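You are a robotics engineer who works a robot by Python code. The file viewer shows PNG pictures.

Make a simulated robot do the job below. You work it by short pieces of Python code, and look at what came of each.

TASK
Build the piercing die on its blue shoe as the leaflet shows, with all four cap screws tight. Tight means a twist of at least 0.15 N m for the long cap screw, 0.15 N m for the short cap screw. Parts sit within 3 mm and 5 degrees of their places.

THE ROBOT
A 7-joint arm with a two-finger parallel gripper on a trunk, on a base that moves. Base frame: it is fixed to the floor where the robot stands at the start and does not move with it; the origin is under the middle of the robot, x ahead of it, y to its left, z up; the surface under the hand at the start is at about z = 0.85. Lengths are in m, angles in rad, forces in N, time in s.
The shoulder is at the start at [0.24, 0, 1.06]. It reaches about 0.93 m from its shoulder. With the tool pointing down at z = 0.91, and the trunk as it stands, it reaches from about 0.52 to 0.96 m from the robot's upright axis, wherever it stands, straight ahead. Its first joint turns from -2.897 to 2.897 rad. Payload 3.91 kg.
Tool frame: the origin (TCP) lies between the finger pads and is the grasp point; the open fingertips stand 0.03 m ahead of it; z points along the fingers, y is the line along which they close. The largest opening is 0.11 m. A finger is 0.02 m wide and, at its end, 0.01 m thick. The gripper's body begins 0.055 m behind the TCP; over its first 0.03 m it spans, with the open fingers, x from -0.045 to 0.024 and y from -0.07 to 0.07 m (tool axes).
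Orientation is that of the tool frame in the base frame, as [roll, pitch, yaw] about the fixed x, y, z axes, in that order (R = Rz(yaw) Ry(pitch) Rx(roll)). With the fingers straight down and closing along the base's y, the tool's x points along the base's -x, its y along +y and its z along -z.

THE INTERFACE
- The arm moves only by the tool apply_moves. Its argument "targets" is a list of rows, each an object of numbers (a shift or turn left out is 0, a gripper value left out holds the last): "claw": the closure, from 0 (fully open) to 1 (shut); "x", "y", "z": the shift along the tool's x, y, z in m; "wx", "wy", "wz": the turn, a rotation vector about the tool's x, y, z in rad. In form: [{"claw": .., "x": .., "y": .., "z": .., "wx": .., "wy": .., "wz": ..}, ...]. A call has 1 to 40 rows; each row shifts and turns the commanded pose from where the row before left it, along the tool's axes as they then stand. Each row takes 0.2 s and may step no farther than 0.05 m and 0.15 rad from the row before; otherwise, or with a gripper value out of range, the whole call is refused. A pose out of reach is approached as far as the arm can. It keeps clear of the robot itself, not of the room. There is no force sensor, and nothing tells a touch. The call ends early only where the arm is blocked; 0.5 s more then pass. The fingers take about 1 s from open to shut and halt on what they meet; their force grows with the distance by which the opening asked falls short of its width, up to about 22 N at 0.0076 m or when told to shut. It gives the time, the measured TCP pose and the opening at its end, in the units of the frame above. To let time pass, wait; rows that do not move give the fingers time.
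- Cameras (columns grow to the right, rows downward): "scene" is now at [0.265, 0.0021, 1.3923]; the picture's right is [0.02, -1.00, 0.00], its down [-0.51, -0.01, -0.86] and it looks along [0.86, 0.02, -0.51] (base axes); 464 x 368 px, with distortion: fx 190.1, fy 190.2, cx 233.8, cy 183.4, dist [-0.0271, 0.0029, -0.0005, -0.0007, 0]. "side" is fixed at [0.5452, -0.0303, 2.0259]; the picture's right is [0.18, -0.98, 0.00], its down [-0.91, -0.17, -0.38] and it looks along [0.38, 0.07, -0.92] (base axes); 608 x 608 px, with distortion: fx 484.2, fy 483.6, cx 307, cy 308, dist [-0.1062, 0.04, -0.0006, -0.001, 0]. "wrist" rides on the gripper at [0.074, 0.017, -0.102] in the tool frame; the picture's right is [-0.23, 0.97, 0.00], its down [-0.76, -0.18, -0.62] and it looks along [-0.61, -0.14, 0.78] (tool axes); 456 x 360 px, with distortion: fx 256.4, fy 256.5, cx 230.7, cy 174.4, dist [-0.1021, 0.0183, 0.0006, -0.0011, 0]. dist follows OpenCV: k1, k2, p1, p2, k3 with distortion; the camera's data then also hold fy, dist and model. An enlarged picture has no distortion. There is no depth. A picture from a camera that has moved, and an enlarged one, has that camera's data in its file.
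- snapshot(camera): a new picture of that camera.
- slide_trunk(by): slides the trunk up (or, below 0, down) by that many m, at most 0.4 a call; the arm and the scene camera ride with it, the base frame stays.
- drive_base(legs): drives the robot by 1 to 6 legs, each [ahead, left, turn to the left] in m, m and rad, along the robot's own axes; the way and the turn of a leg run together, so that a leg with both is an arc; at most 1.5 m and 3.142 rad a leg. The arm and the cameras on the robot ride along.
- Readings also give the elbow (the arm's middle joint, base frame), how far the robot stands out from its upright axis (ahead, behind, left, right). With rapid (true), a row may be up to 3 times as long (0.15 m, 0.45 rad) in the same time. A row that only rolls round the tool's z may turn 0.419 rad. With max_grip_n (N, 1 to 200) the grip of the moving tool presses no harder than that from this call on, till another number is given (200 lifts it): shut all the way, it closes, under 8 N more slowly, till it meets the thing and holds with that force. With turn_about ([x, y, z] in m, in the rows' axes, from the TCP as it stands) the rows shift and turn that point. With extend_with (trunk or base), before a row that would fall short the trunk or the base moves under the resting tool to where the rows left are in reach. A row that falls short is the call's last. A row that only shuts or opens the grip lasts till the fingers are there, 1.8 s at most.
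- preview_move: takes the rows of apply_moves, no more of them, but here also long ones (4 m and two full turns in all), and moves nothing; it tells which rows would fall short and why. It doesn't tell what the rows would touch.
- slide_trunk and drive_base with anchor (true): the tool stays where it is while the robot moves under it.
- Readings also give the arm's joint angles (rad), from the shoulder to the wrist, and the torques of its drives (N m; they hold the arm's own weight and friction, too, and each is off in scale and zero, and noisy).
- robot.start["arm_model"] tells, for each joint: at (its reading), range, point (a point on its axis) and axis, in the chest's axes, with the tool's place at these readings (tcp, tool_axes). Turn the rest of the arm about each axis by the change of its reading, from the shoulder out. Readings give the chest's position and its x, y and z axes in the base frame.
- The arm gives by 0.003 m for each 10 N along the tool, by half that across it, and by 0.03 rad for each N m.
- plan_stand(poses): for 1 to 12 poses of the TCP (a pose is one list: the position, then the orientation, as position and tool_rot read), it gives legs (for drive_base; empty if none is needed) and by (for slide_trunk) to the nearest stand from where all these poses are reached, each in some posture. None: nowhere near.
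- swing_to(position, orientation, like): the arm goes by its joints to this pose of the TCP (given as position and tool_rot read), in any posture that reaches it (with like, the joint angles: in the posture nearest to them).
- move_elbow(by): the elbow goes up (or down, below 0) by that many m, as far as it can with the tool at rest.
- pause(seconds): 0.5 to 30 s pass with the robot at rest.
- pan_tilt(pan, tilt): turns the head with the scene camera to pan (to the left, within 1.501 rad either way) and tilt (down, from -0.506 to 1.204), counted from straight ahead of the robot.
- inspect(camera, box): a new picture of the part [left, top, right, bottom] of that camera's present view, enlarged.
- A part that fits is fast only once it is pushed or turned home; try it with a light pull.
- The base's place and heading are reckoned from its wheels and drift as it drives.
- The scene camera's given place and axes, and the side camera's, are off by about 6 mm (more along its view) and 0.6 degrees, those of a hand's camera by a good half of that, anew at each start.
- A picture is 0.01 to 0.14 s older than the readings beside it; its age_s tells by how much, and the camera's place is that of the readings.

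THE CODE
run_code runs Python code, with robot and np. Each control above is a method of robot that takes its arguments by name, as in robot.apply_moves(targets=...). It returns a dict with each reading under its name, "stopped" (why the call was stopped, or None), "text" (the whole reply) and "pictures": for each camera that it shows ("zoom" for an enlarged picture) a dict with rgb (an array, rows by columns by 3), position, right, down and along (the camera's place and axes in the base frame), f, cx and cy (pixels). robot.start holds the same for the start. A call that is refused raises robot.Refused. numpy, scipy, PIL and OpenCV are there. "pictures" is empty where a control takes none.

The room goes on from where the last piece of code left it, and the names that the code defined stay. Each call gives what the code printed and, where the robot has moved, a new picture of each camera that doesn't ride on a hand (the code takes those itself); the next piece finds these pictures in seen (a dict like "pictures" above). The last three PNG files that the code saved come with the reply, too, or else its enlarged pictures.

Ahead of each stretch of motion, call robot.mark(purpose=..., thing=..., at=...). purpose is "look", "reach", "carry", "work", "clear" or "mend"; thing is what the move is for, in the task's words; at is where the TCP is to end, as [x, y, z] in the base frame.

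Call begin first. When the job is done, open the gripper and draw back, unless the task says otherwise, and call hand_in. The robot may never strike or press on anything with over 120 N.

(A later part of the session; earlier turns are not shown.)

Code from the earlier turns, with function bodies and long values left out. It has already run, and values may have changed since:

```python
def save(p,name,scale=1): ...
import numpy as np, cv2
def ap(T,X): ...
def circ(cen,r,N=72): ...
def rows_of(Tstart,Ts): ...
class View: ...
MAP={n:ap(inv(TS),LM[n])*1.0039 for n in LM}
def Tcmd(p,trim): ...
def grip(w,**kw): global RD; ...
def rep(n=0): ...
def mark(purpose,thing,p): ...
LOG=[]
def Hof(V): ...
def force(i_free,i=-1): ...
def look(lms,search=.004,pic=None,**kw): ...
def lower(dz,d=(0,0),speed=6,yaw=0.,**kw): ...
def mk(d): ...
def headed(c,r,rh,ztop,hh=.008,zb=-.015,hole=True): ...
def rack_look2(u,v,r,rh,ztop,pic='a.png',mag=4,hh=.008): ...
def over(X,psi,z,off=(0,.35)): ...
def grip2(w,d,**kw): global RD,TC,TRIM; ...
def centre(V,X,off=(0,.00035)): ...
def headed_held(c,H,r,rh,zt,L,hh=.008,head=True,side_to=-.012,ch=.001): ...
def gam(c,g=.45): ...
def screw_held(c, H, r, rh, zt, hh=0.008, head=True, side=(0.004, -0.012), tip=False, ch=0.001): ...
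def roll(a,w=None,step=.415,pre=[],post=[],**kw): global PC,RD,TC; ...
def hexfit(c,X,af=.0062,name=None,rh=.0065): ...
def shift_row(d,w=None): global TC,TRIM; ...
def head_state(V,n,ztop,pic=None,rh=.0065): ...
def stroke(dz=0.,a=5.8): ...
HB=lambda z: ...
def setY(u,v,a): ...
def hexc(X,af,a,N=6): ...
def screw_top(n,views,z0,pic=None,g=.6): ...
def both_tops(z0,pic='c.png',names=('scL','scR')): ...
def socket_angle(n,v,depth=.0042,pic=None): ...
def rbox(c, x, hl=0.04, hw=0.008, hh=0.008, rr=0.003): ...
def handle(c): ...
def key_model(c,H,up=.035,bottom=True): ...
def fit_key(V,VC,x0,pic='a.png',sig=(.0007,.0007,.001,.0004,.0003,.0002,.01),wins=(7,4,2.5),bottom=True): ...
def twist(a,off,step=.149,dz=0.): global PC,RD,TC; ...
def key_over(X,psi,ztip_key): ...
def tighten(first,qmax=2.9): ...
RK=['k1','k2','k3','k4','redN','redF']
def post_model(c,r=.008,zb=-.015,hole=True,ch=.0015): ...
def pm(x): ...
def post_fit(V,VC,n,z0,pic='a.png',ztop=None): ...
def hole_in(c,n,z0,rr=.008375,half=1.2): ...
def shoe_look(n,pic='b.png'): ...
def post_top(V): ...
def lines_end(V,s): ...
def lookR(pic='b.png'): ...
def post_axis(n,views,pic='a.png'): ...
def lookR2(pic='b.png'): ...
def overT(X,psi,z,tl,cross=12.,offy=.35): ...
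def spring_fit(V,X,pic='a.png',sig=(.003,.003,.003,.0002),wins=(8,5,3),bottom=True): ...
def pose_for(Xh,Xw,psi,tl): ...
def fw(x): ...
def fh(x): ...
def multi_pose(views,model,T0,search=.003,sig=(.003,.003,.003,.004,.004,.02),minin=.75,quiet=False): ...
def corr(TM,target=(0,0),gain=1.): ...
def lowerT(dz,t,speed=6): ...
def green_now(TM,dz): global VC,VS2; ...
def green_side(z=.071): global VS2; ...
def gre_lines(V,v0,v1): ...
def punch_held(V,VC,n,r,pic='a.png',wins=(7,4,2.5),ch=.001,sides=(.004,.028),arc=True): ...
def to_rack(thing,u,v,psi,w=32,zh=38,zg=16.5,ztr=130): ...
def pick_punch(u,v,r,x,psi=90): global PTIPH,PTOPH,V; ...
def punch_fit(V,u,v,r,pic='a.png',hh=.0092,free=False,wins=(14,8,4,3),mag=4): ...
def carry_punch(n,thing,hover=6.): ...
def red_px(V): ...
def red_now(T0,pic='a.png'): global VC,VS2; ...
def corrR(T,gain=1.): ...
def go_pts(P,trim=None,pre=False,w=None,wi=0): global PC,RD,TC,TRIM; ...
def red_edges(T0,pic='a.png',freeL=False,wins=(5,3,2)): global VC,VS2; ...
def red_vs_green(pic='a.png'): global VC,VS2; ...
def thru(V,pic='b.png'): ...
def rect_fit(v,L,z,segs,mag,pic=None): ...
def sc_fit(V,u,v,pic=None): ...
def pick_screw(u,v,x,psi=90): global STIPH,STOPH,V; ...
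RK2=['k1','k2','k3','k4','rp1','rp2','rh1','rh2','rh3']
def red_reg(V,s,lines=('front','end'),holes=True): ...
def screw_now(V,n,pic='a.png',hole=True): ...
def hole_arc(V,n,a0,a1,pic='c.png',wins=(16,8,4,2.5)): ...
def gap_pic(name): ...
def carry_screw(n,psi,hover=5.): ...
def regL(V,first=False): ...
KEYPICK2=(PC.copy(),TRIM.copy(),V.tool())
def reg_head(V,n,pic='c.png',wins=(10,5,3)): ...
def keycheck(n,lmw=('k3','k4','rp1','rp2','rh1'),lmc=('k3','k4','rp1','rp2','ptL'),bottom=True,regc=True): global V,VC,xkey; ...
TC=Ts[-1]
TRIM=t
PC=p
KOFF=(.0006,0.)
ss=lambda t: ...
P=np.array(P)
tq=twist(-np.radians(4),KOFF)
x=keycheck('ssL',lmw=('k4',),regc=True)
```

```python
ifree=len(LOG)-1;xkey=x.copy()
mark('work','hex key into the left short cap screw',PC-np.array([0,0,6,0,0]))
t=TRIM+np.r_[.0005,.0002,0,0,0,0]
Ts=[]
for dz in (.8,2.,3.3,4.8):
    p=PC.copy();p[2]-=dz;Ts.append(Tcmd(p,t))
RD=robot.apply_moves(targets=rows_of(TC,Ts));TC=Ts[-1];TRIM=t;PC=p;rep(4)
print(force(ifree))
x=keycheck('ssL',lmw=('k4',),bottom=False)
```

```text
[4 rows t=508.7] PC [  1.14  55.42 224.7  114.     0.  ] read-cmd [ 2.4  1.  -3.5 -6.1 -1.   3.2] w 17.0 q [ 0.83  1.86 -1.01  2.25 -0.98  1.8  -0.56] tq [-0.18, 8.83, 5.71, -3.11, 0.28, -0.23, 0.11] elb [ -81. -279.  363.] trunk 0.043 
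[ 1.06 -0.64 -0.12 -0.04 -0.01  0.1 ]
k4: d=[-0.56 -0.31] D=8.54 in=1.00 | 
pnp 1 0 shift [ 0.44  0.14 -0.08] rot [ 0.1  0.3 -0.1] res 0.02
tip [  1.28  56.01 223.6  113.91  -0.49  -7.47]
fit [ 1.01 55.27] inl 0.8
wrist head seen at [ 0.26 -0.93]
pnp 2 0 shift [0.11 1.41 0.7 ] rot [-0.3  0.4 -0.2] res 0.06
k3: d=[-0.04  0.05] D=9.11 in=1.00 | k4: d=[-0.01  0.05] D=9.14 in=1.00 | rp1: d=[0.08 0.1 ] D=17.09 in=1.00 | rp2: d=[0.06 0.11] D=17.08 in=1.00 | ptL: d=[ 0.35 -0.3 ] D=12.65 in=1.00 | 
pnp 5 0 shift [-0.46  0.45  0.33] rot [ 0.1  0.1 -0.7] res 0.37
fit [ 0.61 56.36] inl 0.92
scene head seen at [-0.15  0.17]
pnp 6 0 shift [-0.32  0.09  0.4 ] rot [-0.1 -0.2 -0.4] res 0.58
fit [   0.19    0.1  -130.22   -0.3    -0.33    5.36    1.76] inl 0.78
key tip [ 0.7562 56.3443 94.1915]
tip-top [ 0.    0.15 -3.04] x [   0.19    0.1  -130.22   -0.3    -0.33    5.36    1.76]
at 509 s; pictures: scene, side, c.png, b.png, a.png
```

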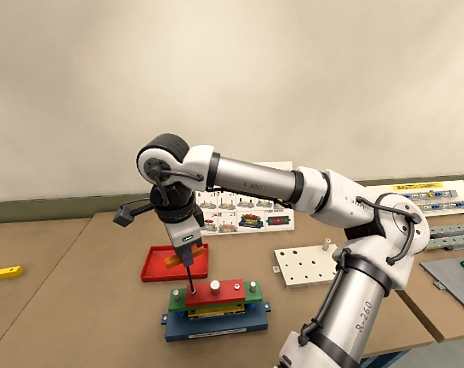

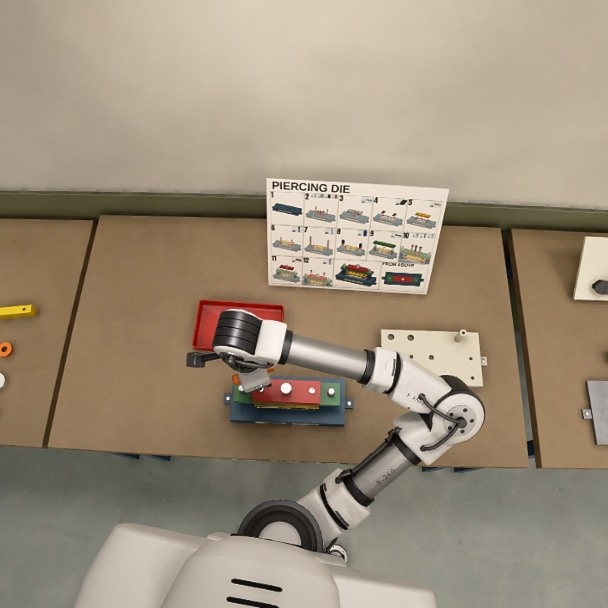

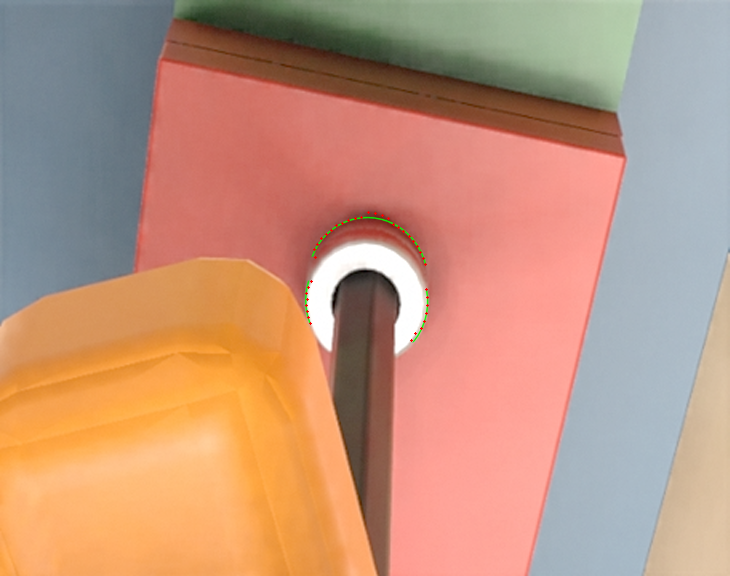

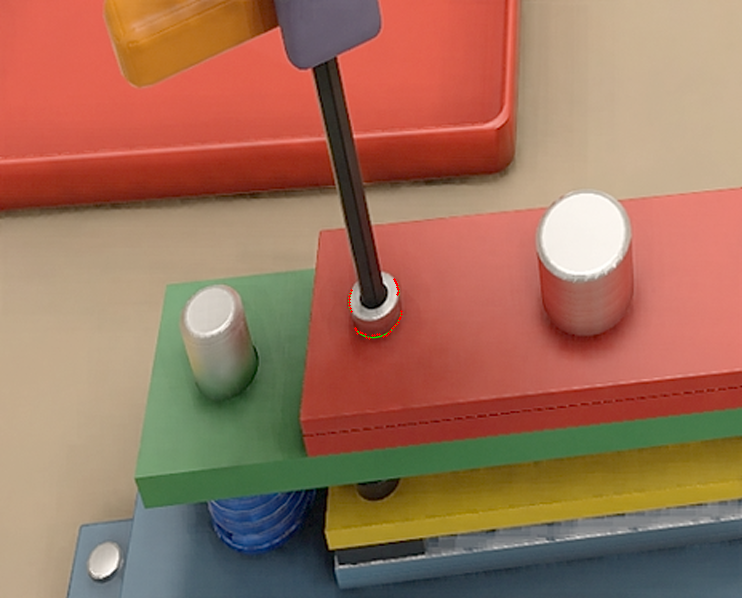

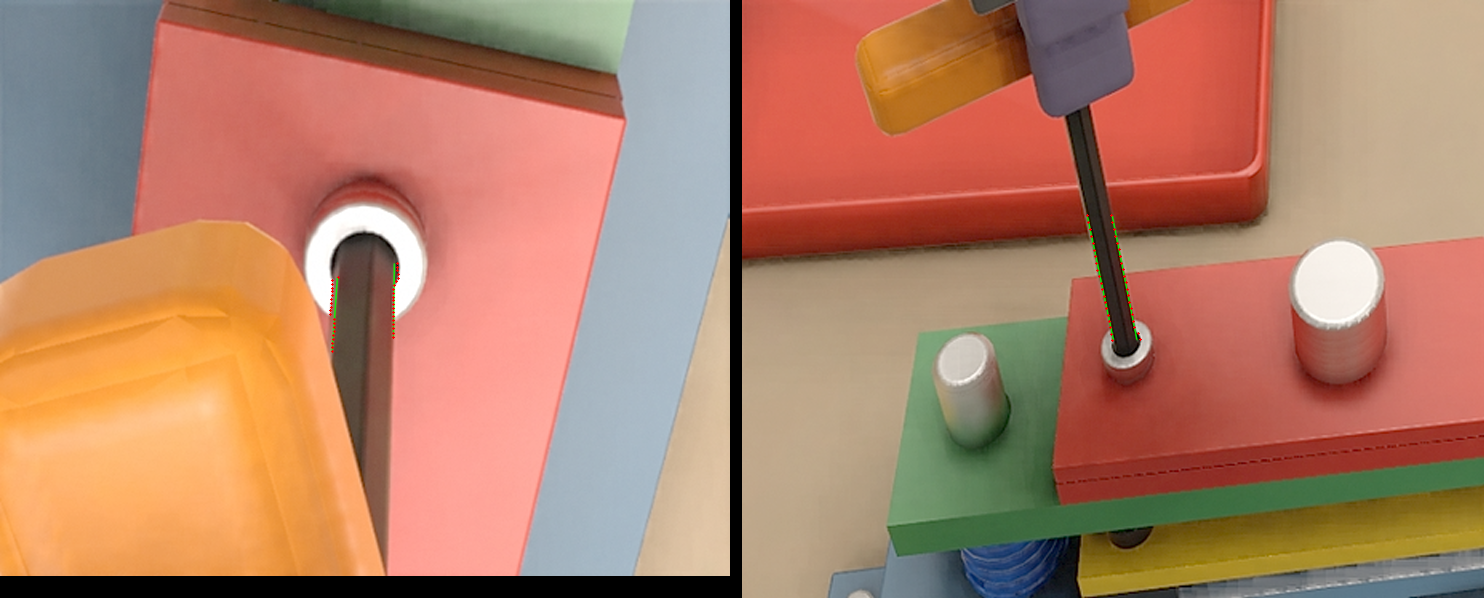

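```python
KOFF=(.0003,.0001)
mark('work','left short cap screw',PC-np.array([0,0,2.2,0,0]))
lower(1.9)
tq=tighten(1.75)
print(tq,force(ifree))
```

```text
[1 rows t=509.1] PC [  1.14  55.42 222.8  114.     0.  ] read-cmd [ 2.9 -1.2 -2.6 -5.2 -0.6  3.2] w 17.0 q [ 0.83  1.86 -1.01  2.26 -0.98  1.79 -0.56] tq [0.12, 8.5, 4.81, -2.4, 0.05, -0.34, 0.09] elb [ -80. -284.  360.] trunk 0.043 
psi 13.7 q7 1.117 tq7 0.12 w 17.0 err [ 3.2 -1.4 -2.7 -1.8  0.6  3.2] 
psi 5.3 q7 1.260 tq7 0.02 w 17.0 err [ 3.3  0.3 -4.1 -6.6 -0.6  5.2] 
psi -3.2 q7 1.410 tq7 0.11 w 17.0 err [ 3.2  0.2 -4.1 -4.6 -0.7 -2.8] 
psi -11.7 q7 1.574 tq7 0.03 w 17.0 err [ 3.3  0.2 -4.2 -5.9 -0.8  2.2] 
psi -20.2 q7 1.696 tq7 0.12 w 17.0 err [ 3.2 -0.1 -4.2 -4.8 -2.5  3.2] 
psi -28.7 q7 1.859 tq7 0.06 w 17.0 err [ 3.4 -0.1 -4.2 -4.6 -0.9  4.2] 
psi -37.1 q7 1.981 tq7 0.25 w 17.0 err [ 3.1 -0.  -4.2 -2.9 -2.8  4.2] 
psi -45.6 q7 2.147 tq7 0.50 w 17.0 err [ 3.1 -1.1 -3.9 -4.7 -3.8 10.2] 
0.42 [ 0.    0.4  -0.02 -0.09 -0.08  0.49]
at 516 s; pictures: scene, side
```

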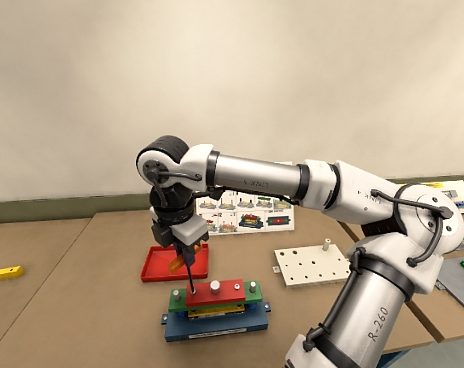

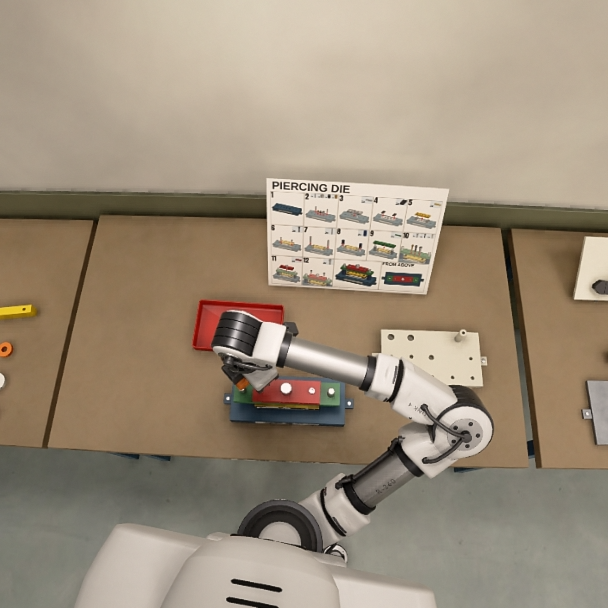

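```python
VS2=View('side');VC=View('scene');VC.see(['k3','k4','rp1','rp2'],.002,minin=.85);VC.pnp()
both_tops(.0972,names=('ssR',))
rect_fit(VS2,.074,.0892,(.02,.071),6,pic='b.png');rect_fit(VS2,.118,.0712,(.08,.116),4.5)
end=np.array(key_over(MAP['bore'],-90,42));end[2]+=.5;print(end)
p0=PC.copy();p0[3]+=4
P=[]
for dz in (4,12): 
    p=p0.copy();p[2]+=dz;P.append(p)
a=P[-1].copy()
# smooth path: rise, sweep to the holder, sink
from scipy.interpolate import PchipInterpolator as PI
N=20
for i in range(N):
    t=(i+1)/N;s=ss(t);p=a+(end-a)*s
    p[2]=PI([0,.08,.2,.4,.7,.9,1],[a[2],256,273,272,228,194,end[2]+9])(t);P.append(p)
for dz in (3,0):
    p=end.copy();p[2]+=dz;P.append(p)
P=np.array(P);print(np.round(P,1));print(np.round(np.linalg.norm(np.diff(P[:,:3],axis=0),axis=1),1))
TRB=KEYPICK2[1].copy()
print(go_pts(np.vstack([p0,P]),trim=TRB,pre=True))
```

```text
k3: d=[-0.05  0.03] D=9.12 in=1.00 | k4: d=[-0.04  0.03] D=9.15 in=1.00 | rp1: d=[0.05 0.09] D=17.09 in=1.00 | rp2: d=[0.04 0.11] D=17.09 in=1.00 | 
pnp 4 0 shift [ 0.27 -0.07 -0.26] rot [-0.   0.2  0.1] res 0.14
fit [  0.7  -56.02  97.93] inl 0.93
fit [ 0.62  0.06 -6.16] inl 0.81
fit [0.98 0.14 2.27] inl 0.86
[ 170.2065 -419.8477  172.7184  -90.        0.    ]
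[[   0.6   55.8  226.4  -41.6    0. ]
 [   0.6   55.8  234.4  -41.6    0. ]
 [   1.9   52.4  249.2  -42.     0. ]
 [   5.4   42.5  259.9  -43.     0. ]
 [  10.9   26.9  268.9  -44.6    0. ]
 [  18.3    6.3  273.   -46.7    0. ]
 [  27.1  -18.5  272.9  -49.2    0. ]
 [  37.3  -46.9  272.7  -52.1    0. ]
 [  48.4  -78.2  272.4  -55.3    0. ]
 [  60.3 -111.6  272.   -58.7    0. ]
 [  72.8 -146.5  269.5  -62.2    0. ]
 [  85.4 -182.   263.7  -65.8    0. ]
 [  98.1 -217.6  255.6  -69.4    0. ]
 [ 110.5 -252.4  246.2  -73.     0. ]
 [ 122.4 -285.8  236.7  -76.4    0. ]
 [ 133.6 -317.1  228.   -79.6    0. ]
 [ 143.7 -345.5  219.6  -82.4    0. ]
 [ 152.6 -370.4  210.5  -85.     0. ]
 [ 159.9 -391.   201.8  -87.1    0. ]
 [ 165.5 -406.5  194.   -88.6    0. ]
 [ 169.  -416.4  187.4  -89.6    0. ]
 [ 170.2 -419.8  181.7  -90.     0. ]
 [ 170.2 -419.8  175.7  -90.     0. ]
 [ 170.2 -419.8  172.7  -90.     0. ]]
[ 8.  15.2 15.  18.8 22.2 26.4 30.2 33.2 35.5 37.1 38.2 38.6 38.2 36.7 34.3 31.3 27.9 23.5 18.3 12.4  6.8  6.   3. ]
(25, 'every row is in reach')
at 516 s; pictures: scene, side, c.png, b.png
```

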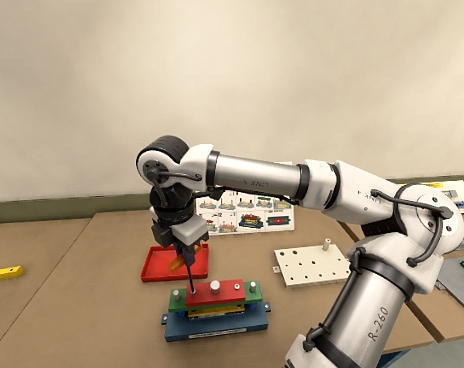

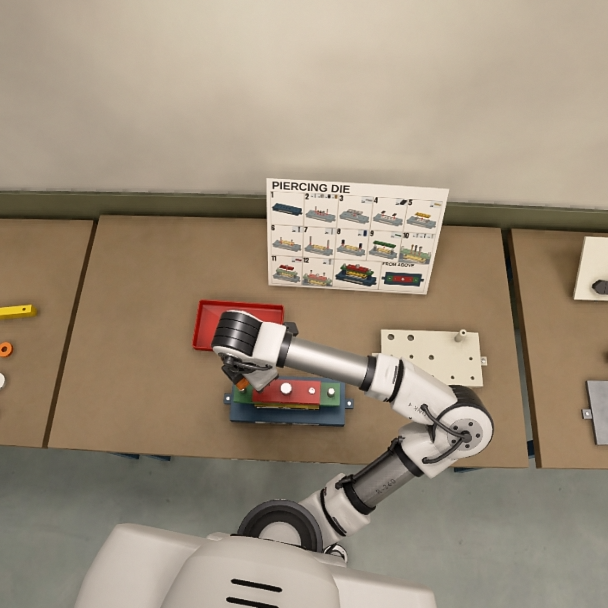

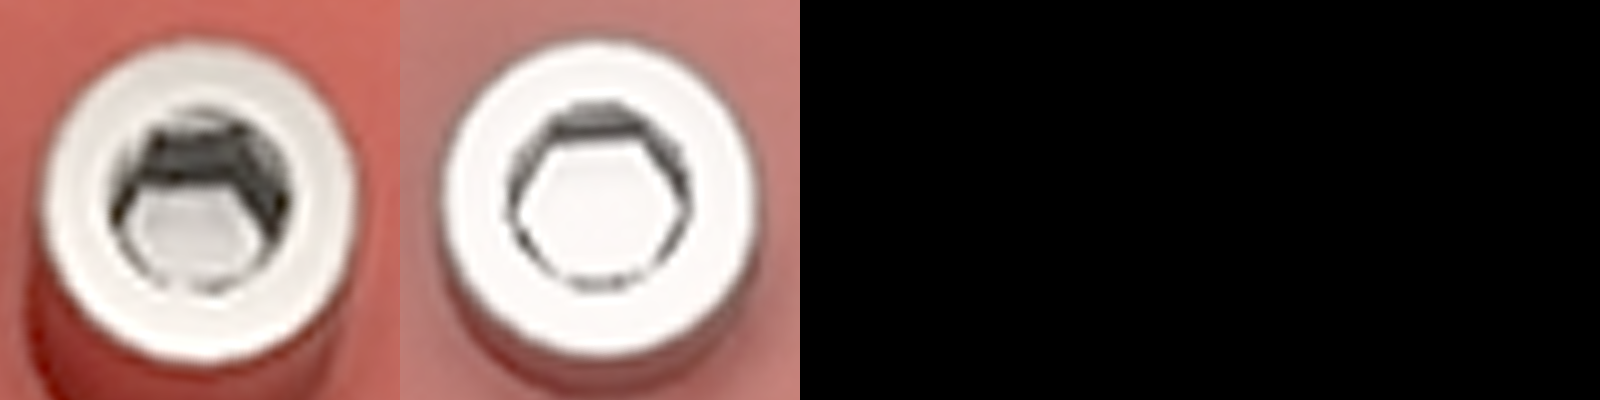

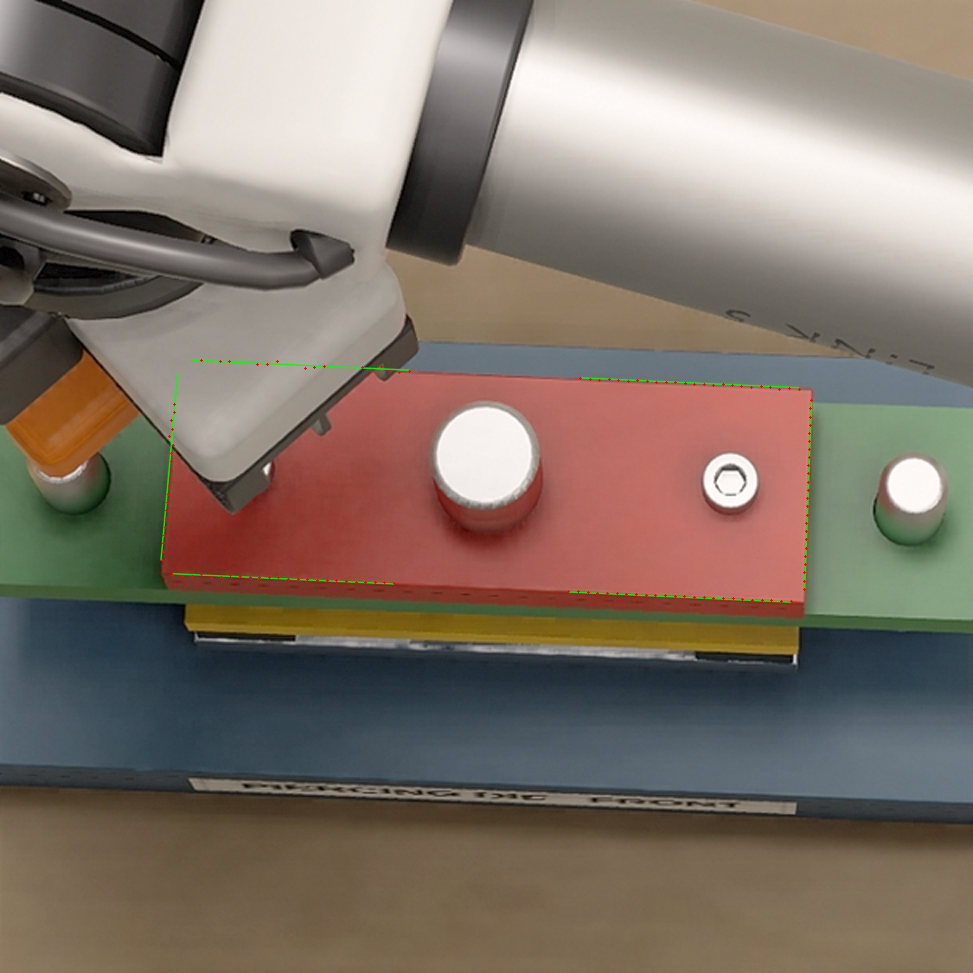

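```python
mark('carry','hex key back to its holder',end)
tq=twist(-np.radians(4),KOFF)
if abs(tq)<.13:
    P[:2,:2]=PC[:2]
    go_pts(P,trim=TRB)
    print(RK,RK2,{k:np.round(MAP[k]*1000,1) for k in ('k1','k2','k3','k4','rp1','rp2','rh1','rh2','rh3','bore')})
    V=look(['k1','k2','k3','k4','rp1','rp2','rh1','rh2','rh3'],.003,None,minin=.85)
```

```text
psi -41.6 q7 2.100 tq7 0.12 w 17.0 err [ 3.3 -1.2 -3.9 -4.5 -4.1 -4.6] 
[24 rows t=522.0] PC [ 170.21 -419.85  172.72  -90.      0.  ] read-cmd [ 4.2  1.3 -2.6  2.  -2.6  3.7] w 17.0 q [ 1.18  1.81 -1.45  1.19 -1.39  1.76  1.47] tq [-0.06, 15.76, 7.02, -1.1, -0.01, -0.07, 0.08] elb [-175. -347.  329.] trunk 0.043 
['k1', 'k2', 'k3', 'k4', 'redN', 'redF'] ['k1', 'k2', 'k3', 'k4', 'rp1', 'rp2', 'rh1', 'rh2', 'rh3'] {'k1': array([  70.2, -450. ,  -15. ]), 'k2': array([ 120.3, -450. ,  -15. ]), 'k3': array([  70.2, -250. ,  -15. ]), 'k4': array([  70.2, -300. ,  -15. ]), 'rp1': array([ 170.1, -250. ,  -15. ]), 'rp2': array([ 170.2, -300. ,  -15. ]), 'rh1': array([ 120.2, -250. ,  -15. ]), 'rh2': array([ 120.3, -299.9,  -15. ]), 'rh3': array([ 120.2, -350. ,  -15. ]), 'bore': array([ 170.3, -420. ,   35. ])}
k1: d=[2.2  0.83] D=9.08 in=1.00 | k2: d=[2.09 0.84] D=9.10 in=1.00 | k3: d=[2.28 0.4 ] D=8.99 in=1.00 | k4: d=[2.3  0.47] D=9.03 in=1.00 | rp1 FAIL (np.float64(0.57), np.float64(16.8)) | rp2 FAIL (np.float64(0.57), np.float64(17.0)) | rh1: d=[2.13 0.43] D=6.98 in=1.00 | rh2: d=[2.09 0.44] D=10.03 in=1.00 | rh3: d=[2.12 0.65] D=13.01 in=1.00 | 
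pnp 7 0 shift [-1.76 -0.89  0.71] rot [0.3 0.8 0.2] res 0.36
tip [ 170.43 -418.72  173.51  -90.14    4.88    1.33]
at 522 s; pictures: scene, side, 1993_zoom.png, 1994_zoom.png, 1995_zoom.png
```

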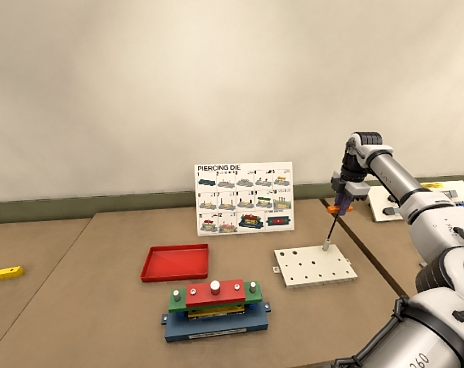

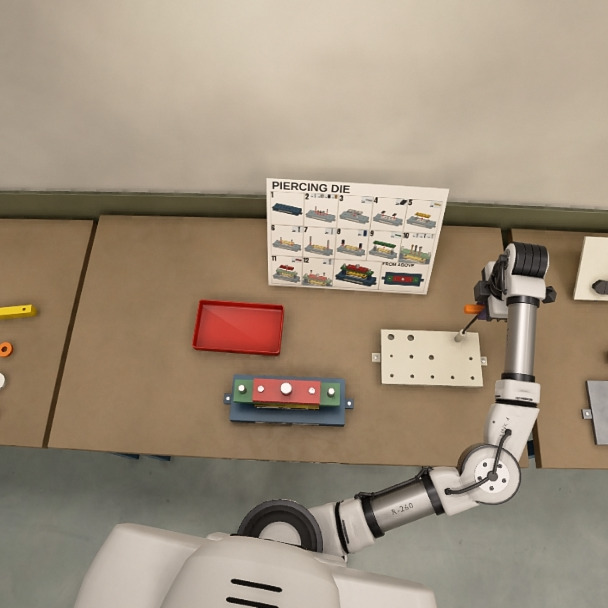

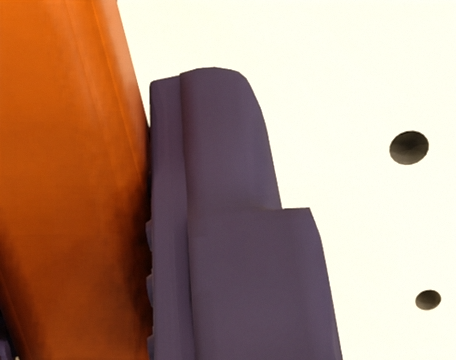

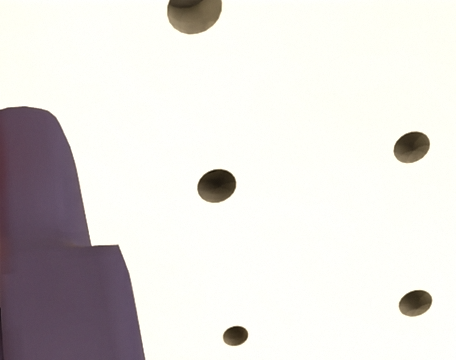

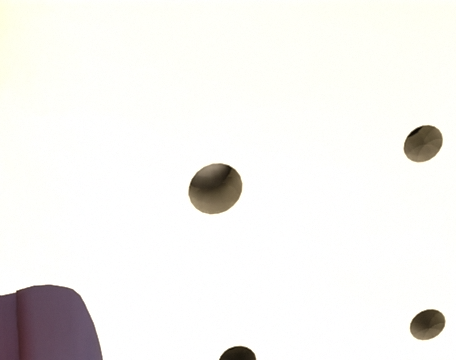

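```python
def borecheck(bottom=True):
    global V,VC,VS2
    V=look(['k1','k2','k3','k4','rh1','rh2','rh3'],.003,None,minin=.85,quiet=True)
    VC=View('scene');VC.see(['k1','k2','k3','k4','rp1','rp2','rh3'],.002,minin=.85,quiet=True);VC.pnp()
    VS2=View('side')
    x=fit_key(V,VC,xkey,bottom=bottom)
    H=Hof(V);tip=ap(H,x[:3]);print('tip-bore',np.round((tip-MAP['bore'])*1000,2),'x',np.round(x*1000,2))
    ims=[]
    for v in (V,VC,VS2):
        c=gam(v.zoom(MAP['bore'],6),1.2 if v is V else .8);u=c.proj(MAP['bore'][None])[0]
        im=np.ascontiguousarray(c.rgb.copy());s=5;R=50
        x0,y0=int(u[0])-R,int(u[1])-R
        sub=cv2.resize(im[y0:y0+2*R,x0:x0+2*R],None,fx=s,fy=s,interpolation=cv2.INTER_CUBIC)
        for cu,col in((circ(MAP['bore'],.0037,36),(0,255,0)),(circ(tip,.0031,18),(255,0,0))):
            for q in c.proj(cu): cv2.circle(sub,(int(round((q[0]-x0+.5)*s-.5)),int(round((q[1]-y0+.5)*s-.5))),1,col,-1)
        ims.append(sub)
    save(np.hstack(ims),'c.png')
    return x
x=borecheck()
```

```text
pnp 7 0 shift [-1.7  -0.86  0.69] rot [0.4 1.  0.2] res 0.49
tip [ 170.46 -418.7   173.48  -90.13    4.73    1.28]
pnp 7 0 shift [ 0.23  0.01 -0.27] rot [-0.   0.3 -0.1] res 0.18
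fit [  -0.53    0.21 -128.86    1.51   -0.31    5.77    1.23] inl 0.99
key tip [ 171.2801 -417.9987   44.6252]
tip-bore [0.98 2.   9.63] x [  -0.53    0.21 -128.86    1.51   -0.31    5.77    1.23]
at 522 s; pictures: a.png, c.png
```

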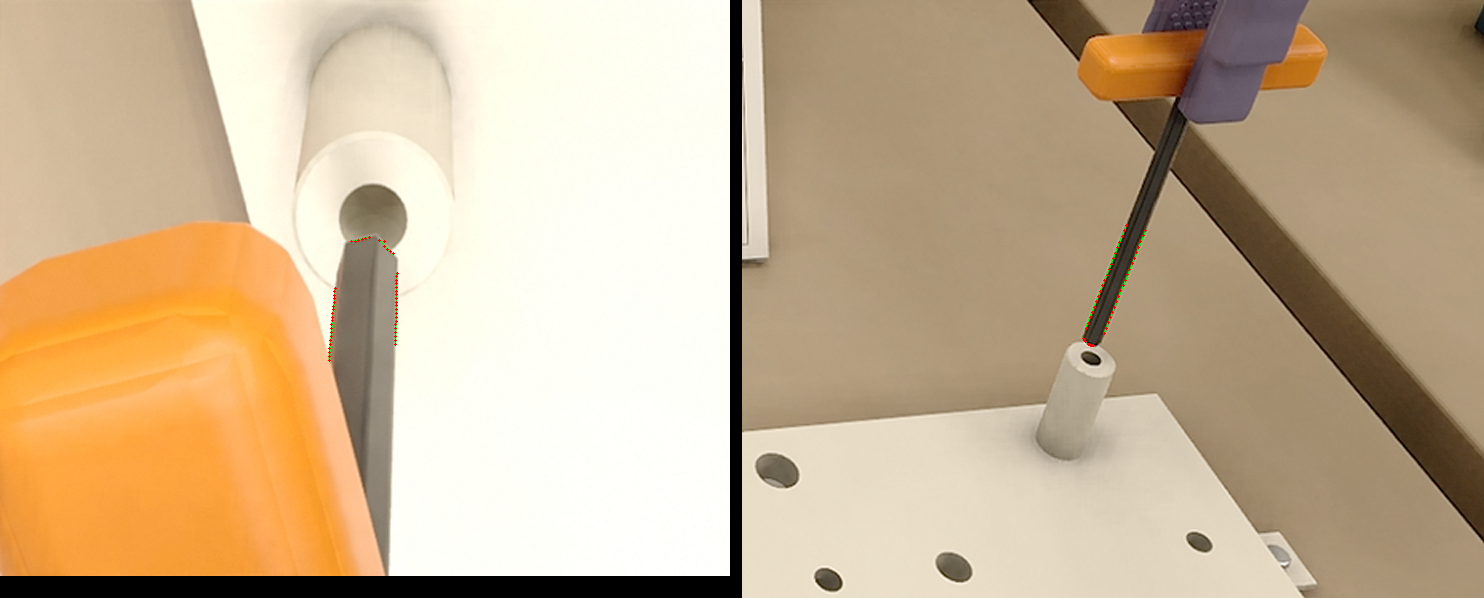

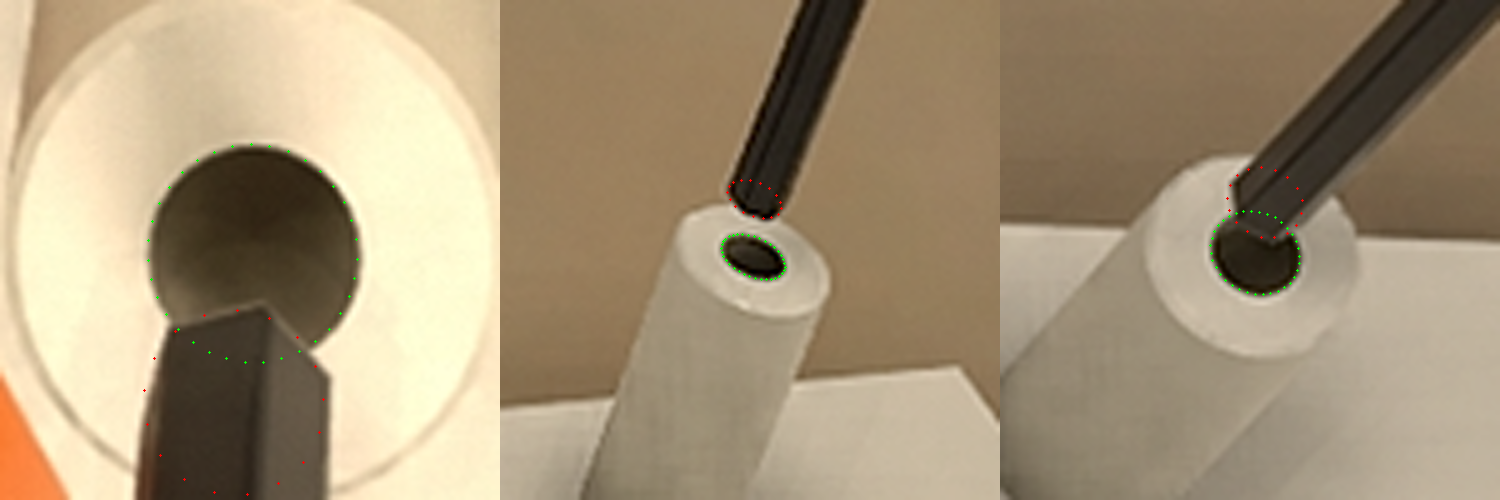

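```python
xkey=x.copy()
lower(7.5,d=(-.001,-.002),speed=4)
x=borecheck()
```

```text
[2 rows t=522.7] PC [ 170.21 -419.85  165.22  -90.      0.  ] read-cmd [ 5.1  1.8 -3.1  2.  -2.6  3.7] w 17.0 q [ 1.19  1.8  -1.46  1.2  -1.4   1.75  1.46] tq [0.28, 15.96, 7.37, -0.92, 0.0, -0.05, 0.14] elb [-180. -349.  327.] trunk 0.043 
pnp 7 0 shift [-2.65 -1.61 -0.23] rot [0.3 0.9 0.5] res 0.54
tip [ 169.33 -421.45  166.16  -90.15    4.73    1.27]
pnp 7 0 shift [ 0.25 -0.01 -0.32] rot [-0.   0.3 -0.1] res 0.17
fit [  -0.68    0.25 -131.89    1.57   -0.28    5.8     1.07] inl 0.9
key tip [ 170.1979 -420.5999   34.2729]
tip-bore [-0.1  -0.6  -0.73] x [  -0.68    0.25 -131.89    1.57   -0.28    5.8     1.07]
at 523 s; pictures: scene, side, a.png, c.png
```

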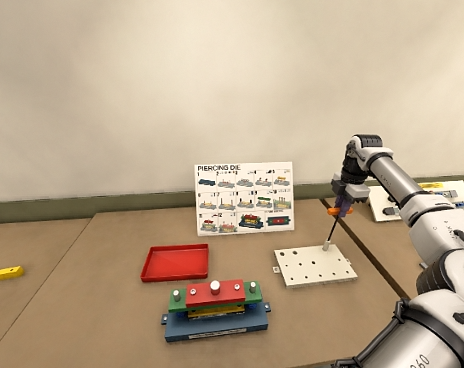

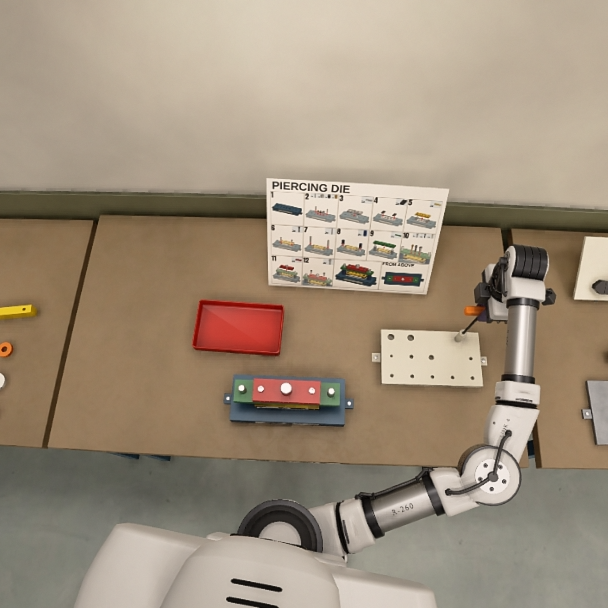

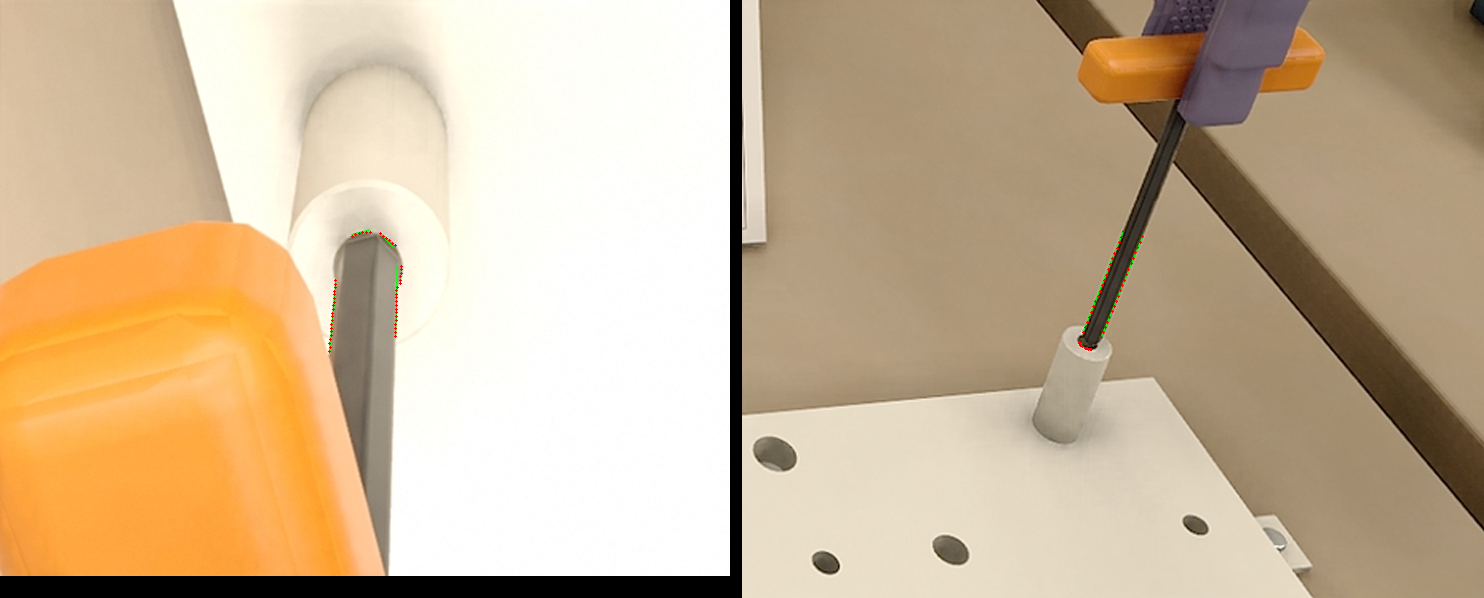

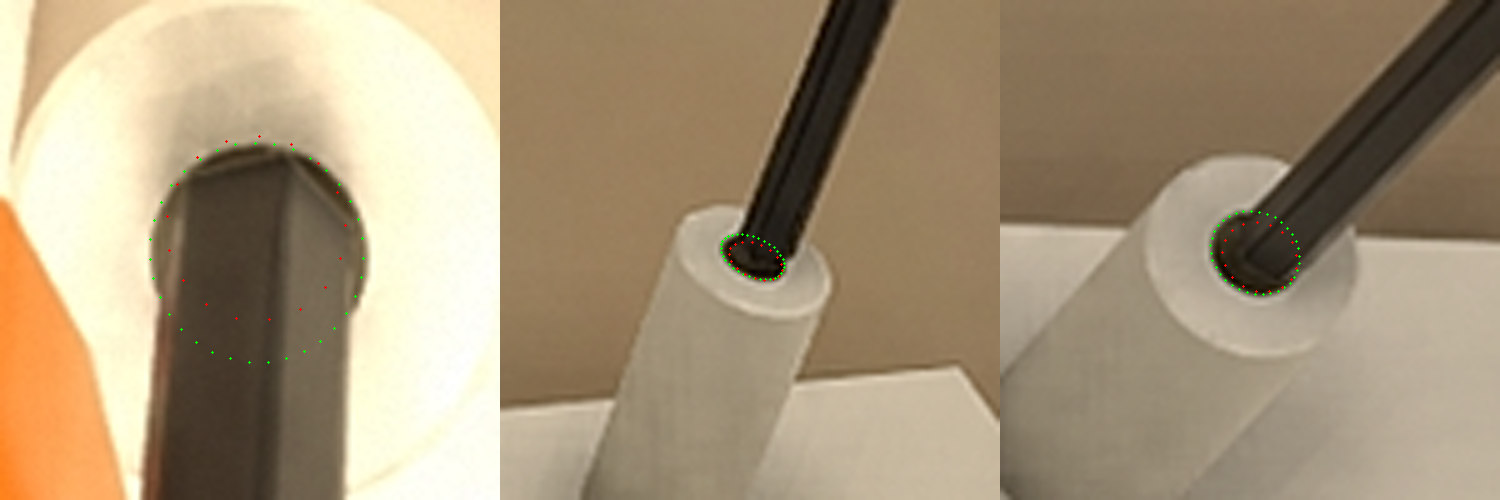

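```python
ifree=len(LOG)-1
t=TRIM+np.r_[.0001,.0006,0,0,0,0]
Ts=[]
for dz in (.6,1.8,3.5,6):
    p=PC.copy();p[2]-=dz;Ts.append(Tcmd(p,t))
RD=robot.apply_moves(targets=rows_of(TC,Ts));TC=Ts[-1];TRIM=t;PC=p;rep(4)
print(force(ifree))
x=borecheck(False)
```

```text
[4 rows t=523.8] PC [ 170.21 -419.85  159.22  -90.      0.  ] read-cmd [ 4.   1.1 -3.4  2.  -1.6  3.7] w 17.0 q [ 1.2   1.79 -1.46  1.21 -1.4   1.74  1.47] tq [0.27, 15.94, 7.37, -0.96, 0.0, -0.05, 0.11] elb [-180. -347.  325.] trunk 0.043 
[-0.01  0.12 -0.   -0.02 -0.   -0.03]
pnp 7 0 shift [-3.   -1.    0.06] rot [0.4 1.  1. ] res 0.44
tip [ 169.5  -420.41  159.32  -90.11    3.08   -0.03]
pnp 7 0 shift [ 0.19  0.08 -0.25] rot [-0.   0.3 -0.1] res 0.19
fit [  -0.52    0.21 -128.86    1.5    -0.28    5.8     1.06] inl 0.94
key tip [ 170.1124 -419.899    30.4618]
tip-bore [-0.19  0.1  -4.54] x [  -0.52    0.21 -128.86    1.5    -0.28    5.8     1.06]
at 524 s; pictures: scene, side, a.png, c.png
```

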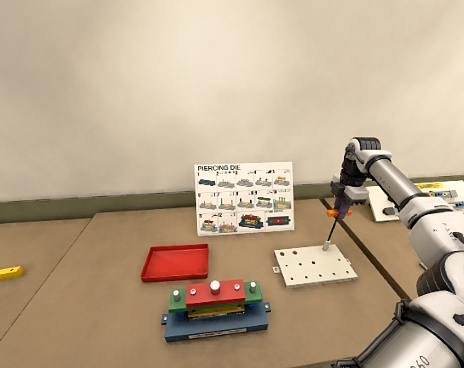

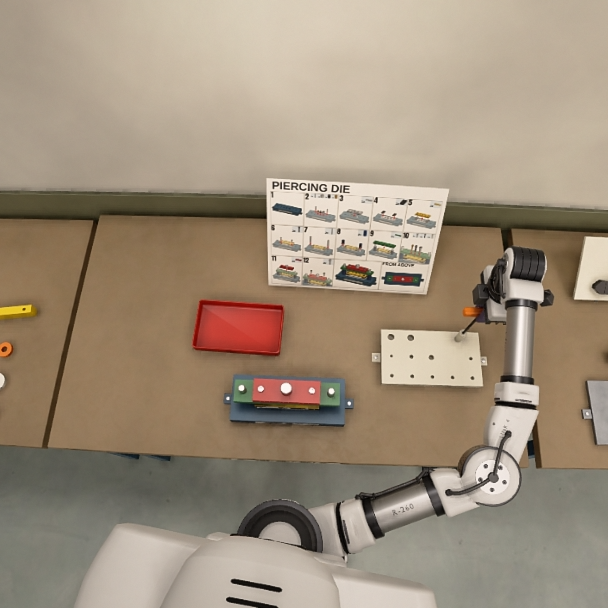

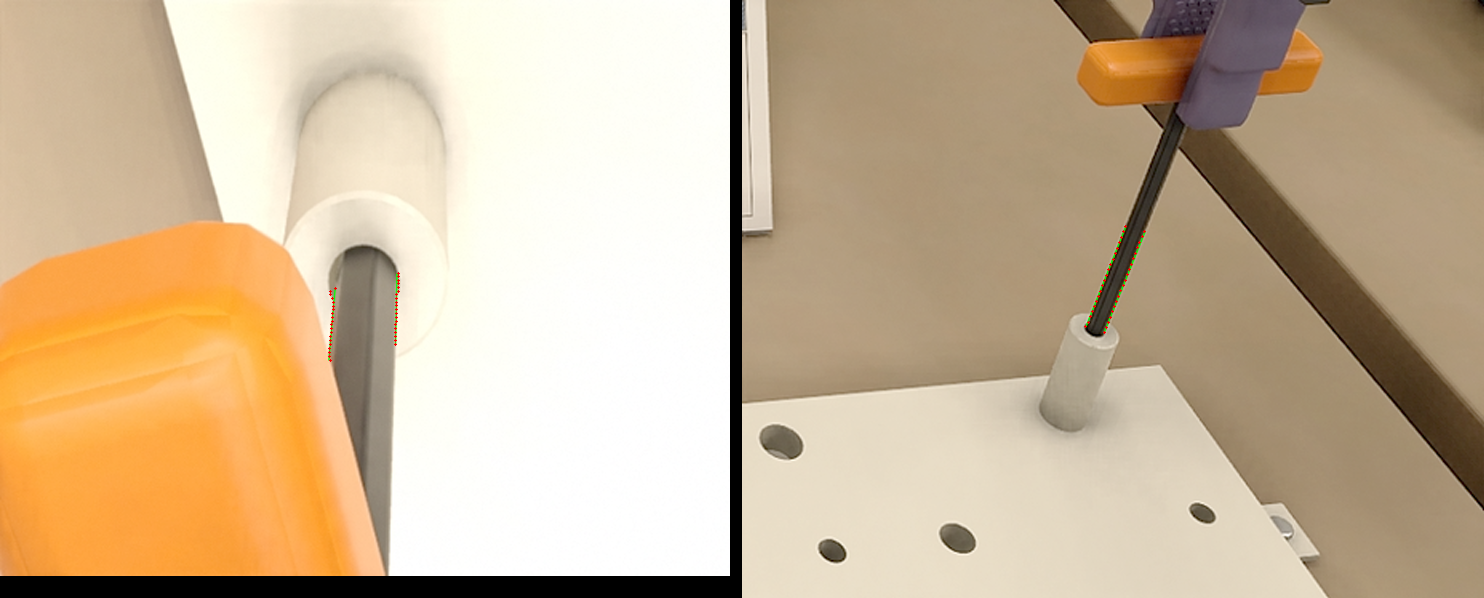

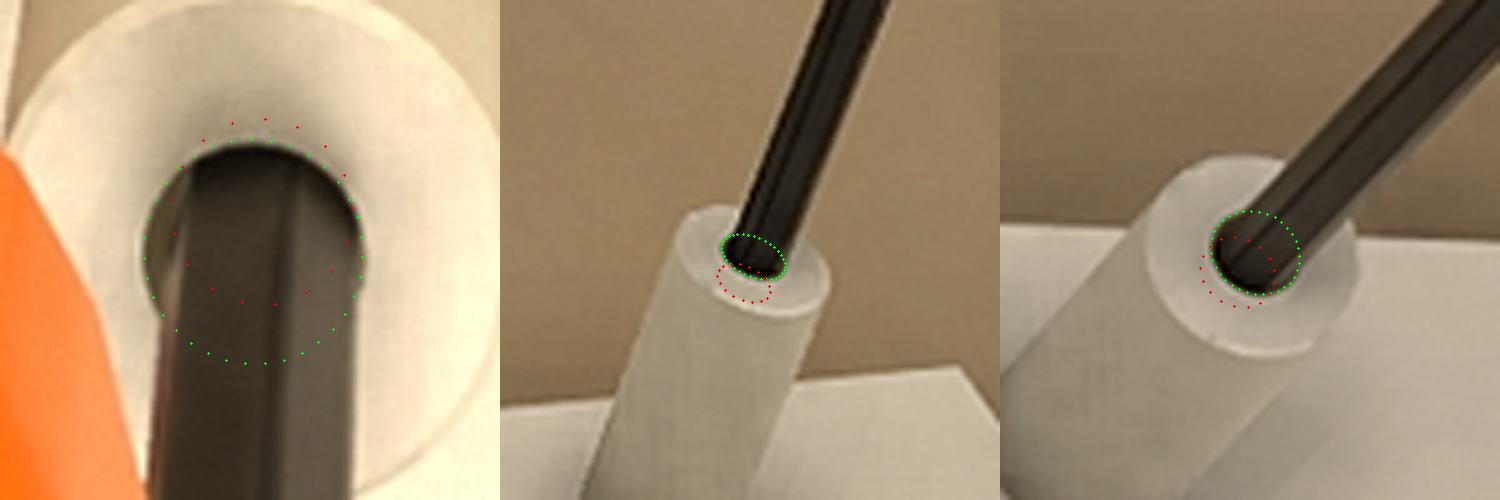

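```python
e=PC.copy();e[2]=98.2
mark('carry','hex key into its holder',e)
P=[]
for z in (153,143,131,119,109,103,100,98.2):
    p=PC.copy();p[2]=z;P.append(p)
go_pts(np.array(P),trim=TRIM+np.r_[.0003,.0003,0,0,0,0])
print(force(ifree))
V=look(['k1','k2','k3','k4','rh1','rh2','rh3'],.004,None,minin=.85,quiet=True)
VC=View('scene');save(gam(VC.zoom([.170,-.42,.06],4),.8).rgb,'a.png',1.6)
```

```text
[8 rows t=525.8] PC [ 170.21 -419.85   98.2   -90.      0.  ] read-cmd [ 5.9  0.3 -3.5  2.  -2.6  3.7] w 17.0 q [ 1.22  1.7  -1.5   1.27 -1.47  1.67  1.5 ] tq [0.27, 15.71, 7.64, -0.68, -0.01, -0.04, 0.11] elb [-183. -359.  292.] trunk 0.043 
[ 0.1  -0.32 -0.04  0.05  0.02 -0.03]
pnp 7 0 shift [-1.57 -1.92  0.22] rot [0.8 1.1 0.2] res 0.51
tip [ 169.75 -420.37   98.95  -90.12    4.68    1.81]
at 526 s; pictures: scene, side, a.png
```

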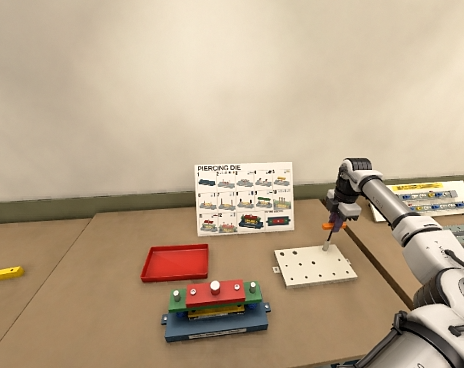

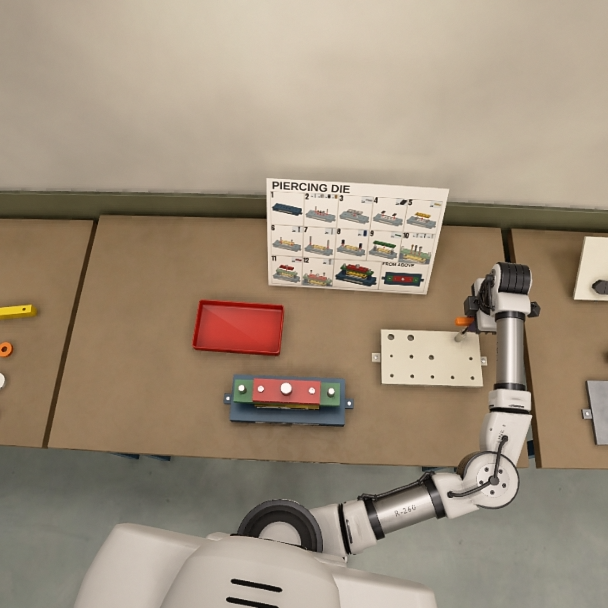

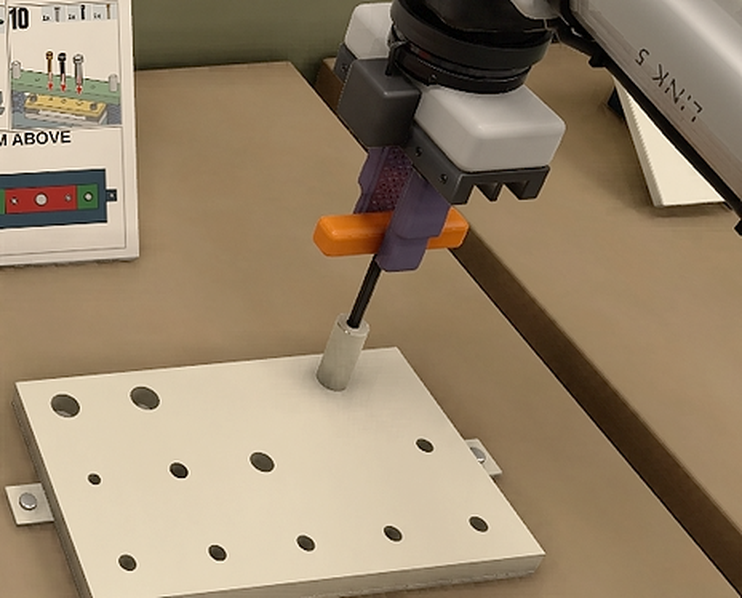

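```python
e=np.array([120,-410,240,-90,0.])
mark('clear','hex key',e)
grip(40)
a=PC.copy();P=[]
for z,s in ((106,0),(122,0),(146,.02),(174,.15),(200,.42),(222,.72),(235,.93),(240,1)):
    p=a+(e-a)*s;p[2]=z;P.append(p)
go_pts(np.array(P))
```

```text
[1 rows t=526.6] PC [ 170.21 -419.85   98.2   -90.      0.  ] read-cmd [ 5.9  0.2 -3.6  2.  -2.6  3.7] w 40.3 q [ 1.22  1.7  -1.5   1.27 -1.47  1.67  1.5 ] tq [0.0, 15.93, 7.42, -0.8, 0.07, 0.01, 0.09] elb [-183. -359.  292.] trunk 0.043 
[8 rows t=528.5] PC [ 120. -410.  240.  -90.    0.] read-cmd [ 5.   2.1 -2.5 -0.  -2.6  3.7] w 40.3 q [ 1.31  1.89 -1.35  1.31 -1.31  1.86  1.5 ] tq [-0.43, 14.48, 6.92, -1.58, 0.1, 0.1, 0.04] elb [-220. -350.  364.] trunk 0.043
at 529 s; pictures: scene, side
```

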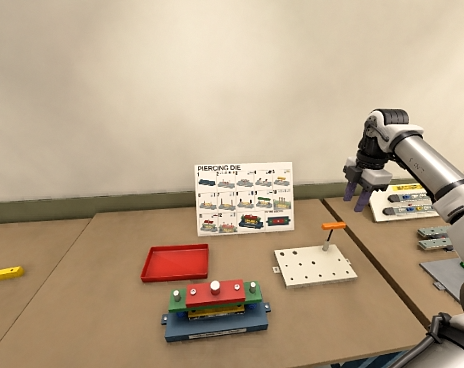

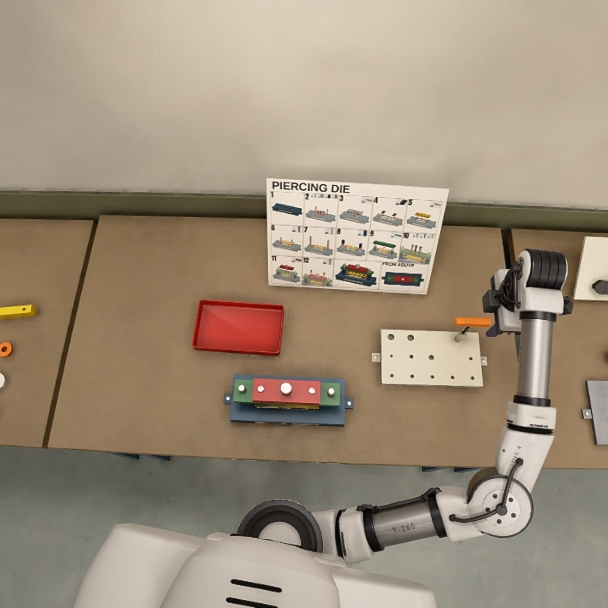

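```python
VS2=View('side');VC=View('scene');VC.see(['k1','k2','k3','k4','rp1','rp2','ptL','ptR'],.002,minin=.85);VC.pnp()
both_tops(.0972,names=('ssL','ssR'))
rect_fit(VS2,.074,.0892,(.02,.071),6);rect_fit(VS2,.118,.0712,(.08,.116),4.5)
a=gam(VC.zoom([0,0,.05],3.6),.8).rgb;b=gam(VS2.zoom([0,0,.05],4.5),.8).rgb
save(a,'a.png',2.4)
r=robot.inspect(camera='side',box=[262,172,452,300])['pictures']['zoom'];save(r,'b.png',2.4)
save(b,'c.png',1.6)
```

```text
k1: d=[-0.12  0.04] D=9.08 in=1.00 | k2: d=[-0.08  0.04] D=9.12 in=1.00 | k3: d=[-0.04 -0.01] D=9.15 in=1.00 | k4: d=[-0.02 -0.  ] D=9.16 in=1.00 | rp1: d=[0.09 0.07] D=17.10 in=1.00 | rp2: d=[0.08 0.08] D=17.12 in=1.00 | ptL: d=[ 0.26 -0.28] D=12.48 in=1.00 | ptR: d=[ 1.36 -0.53] D=12.50 in=1.00 | 
pnp 8 0 shift [-0.87  0.68 -0.47] rot [ 1.3  0.4 -0.5] res 1.86
fit [ 0.85 56.32 96.34] inl 0.91
fit [  0.88 -55.92  96.75] inl 0.94
fit [ 0.48  0.03 -4.26] inl 0.79
fit [0.97 0.15 2.39] inl 1.0
at 529 s; pictures: a.png, b.png, c.png
```

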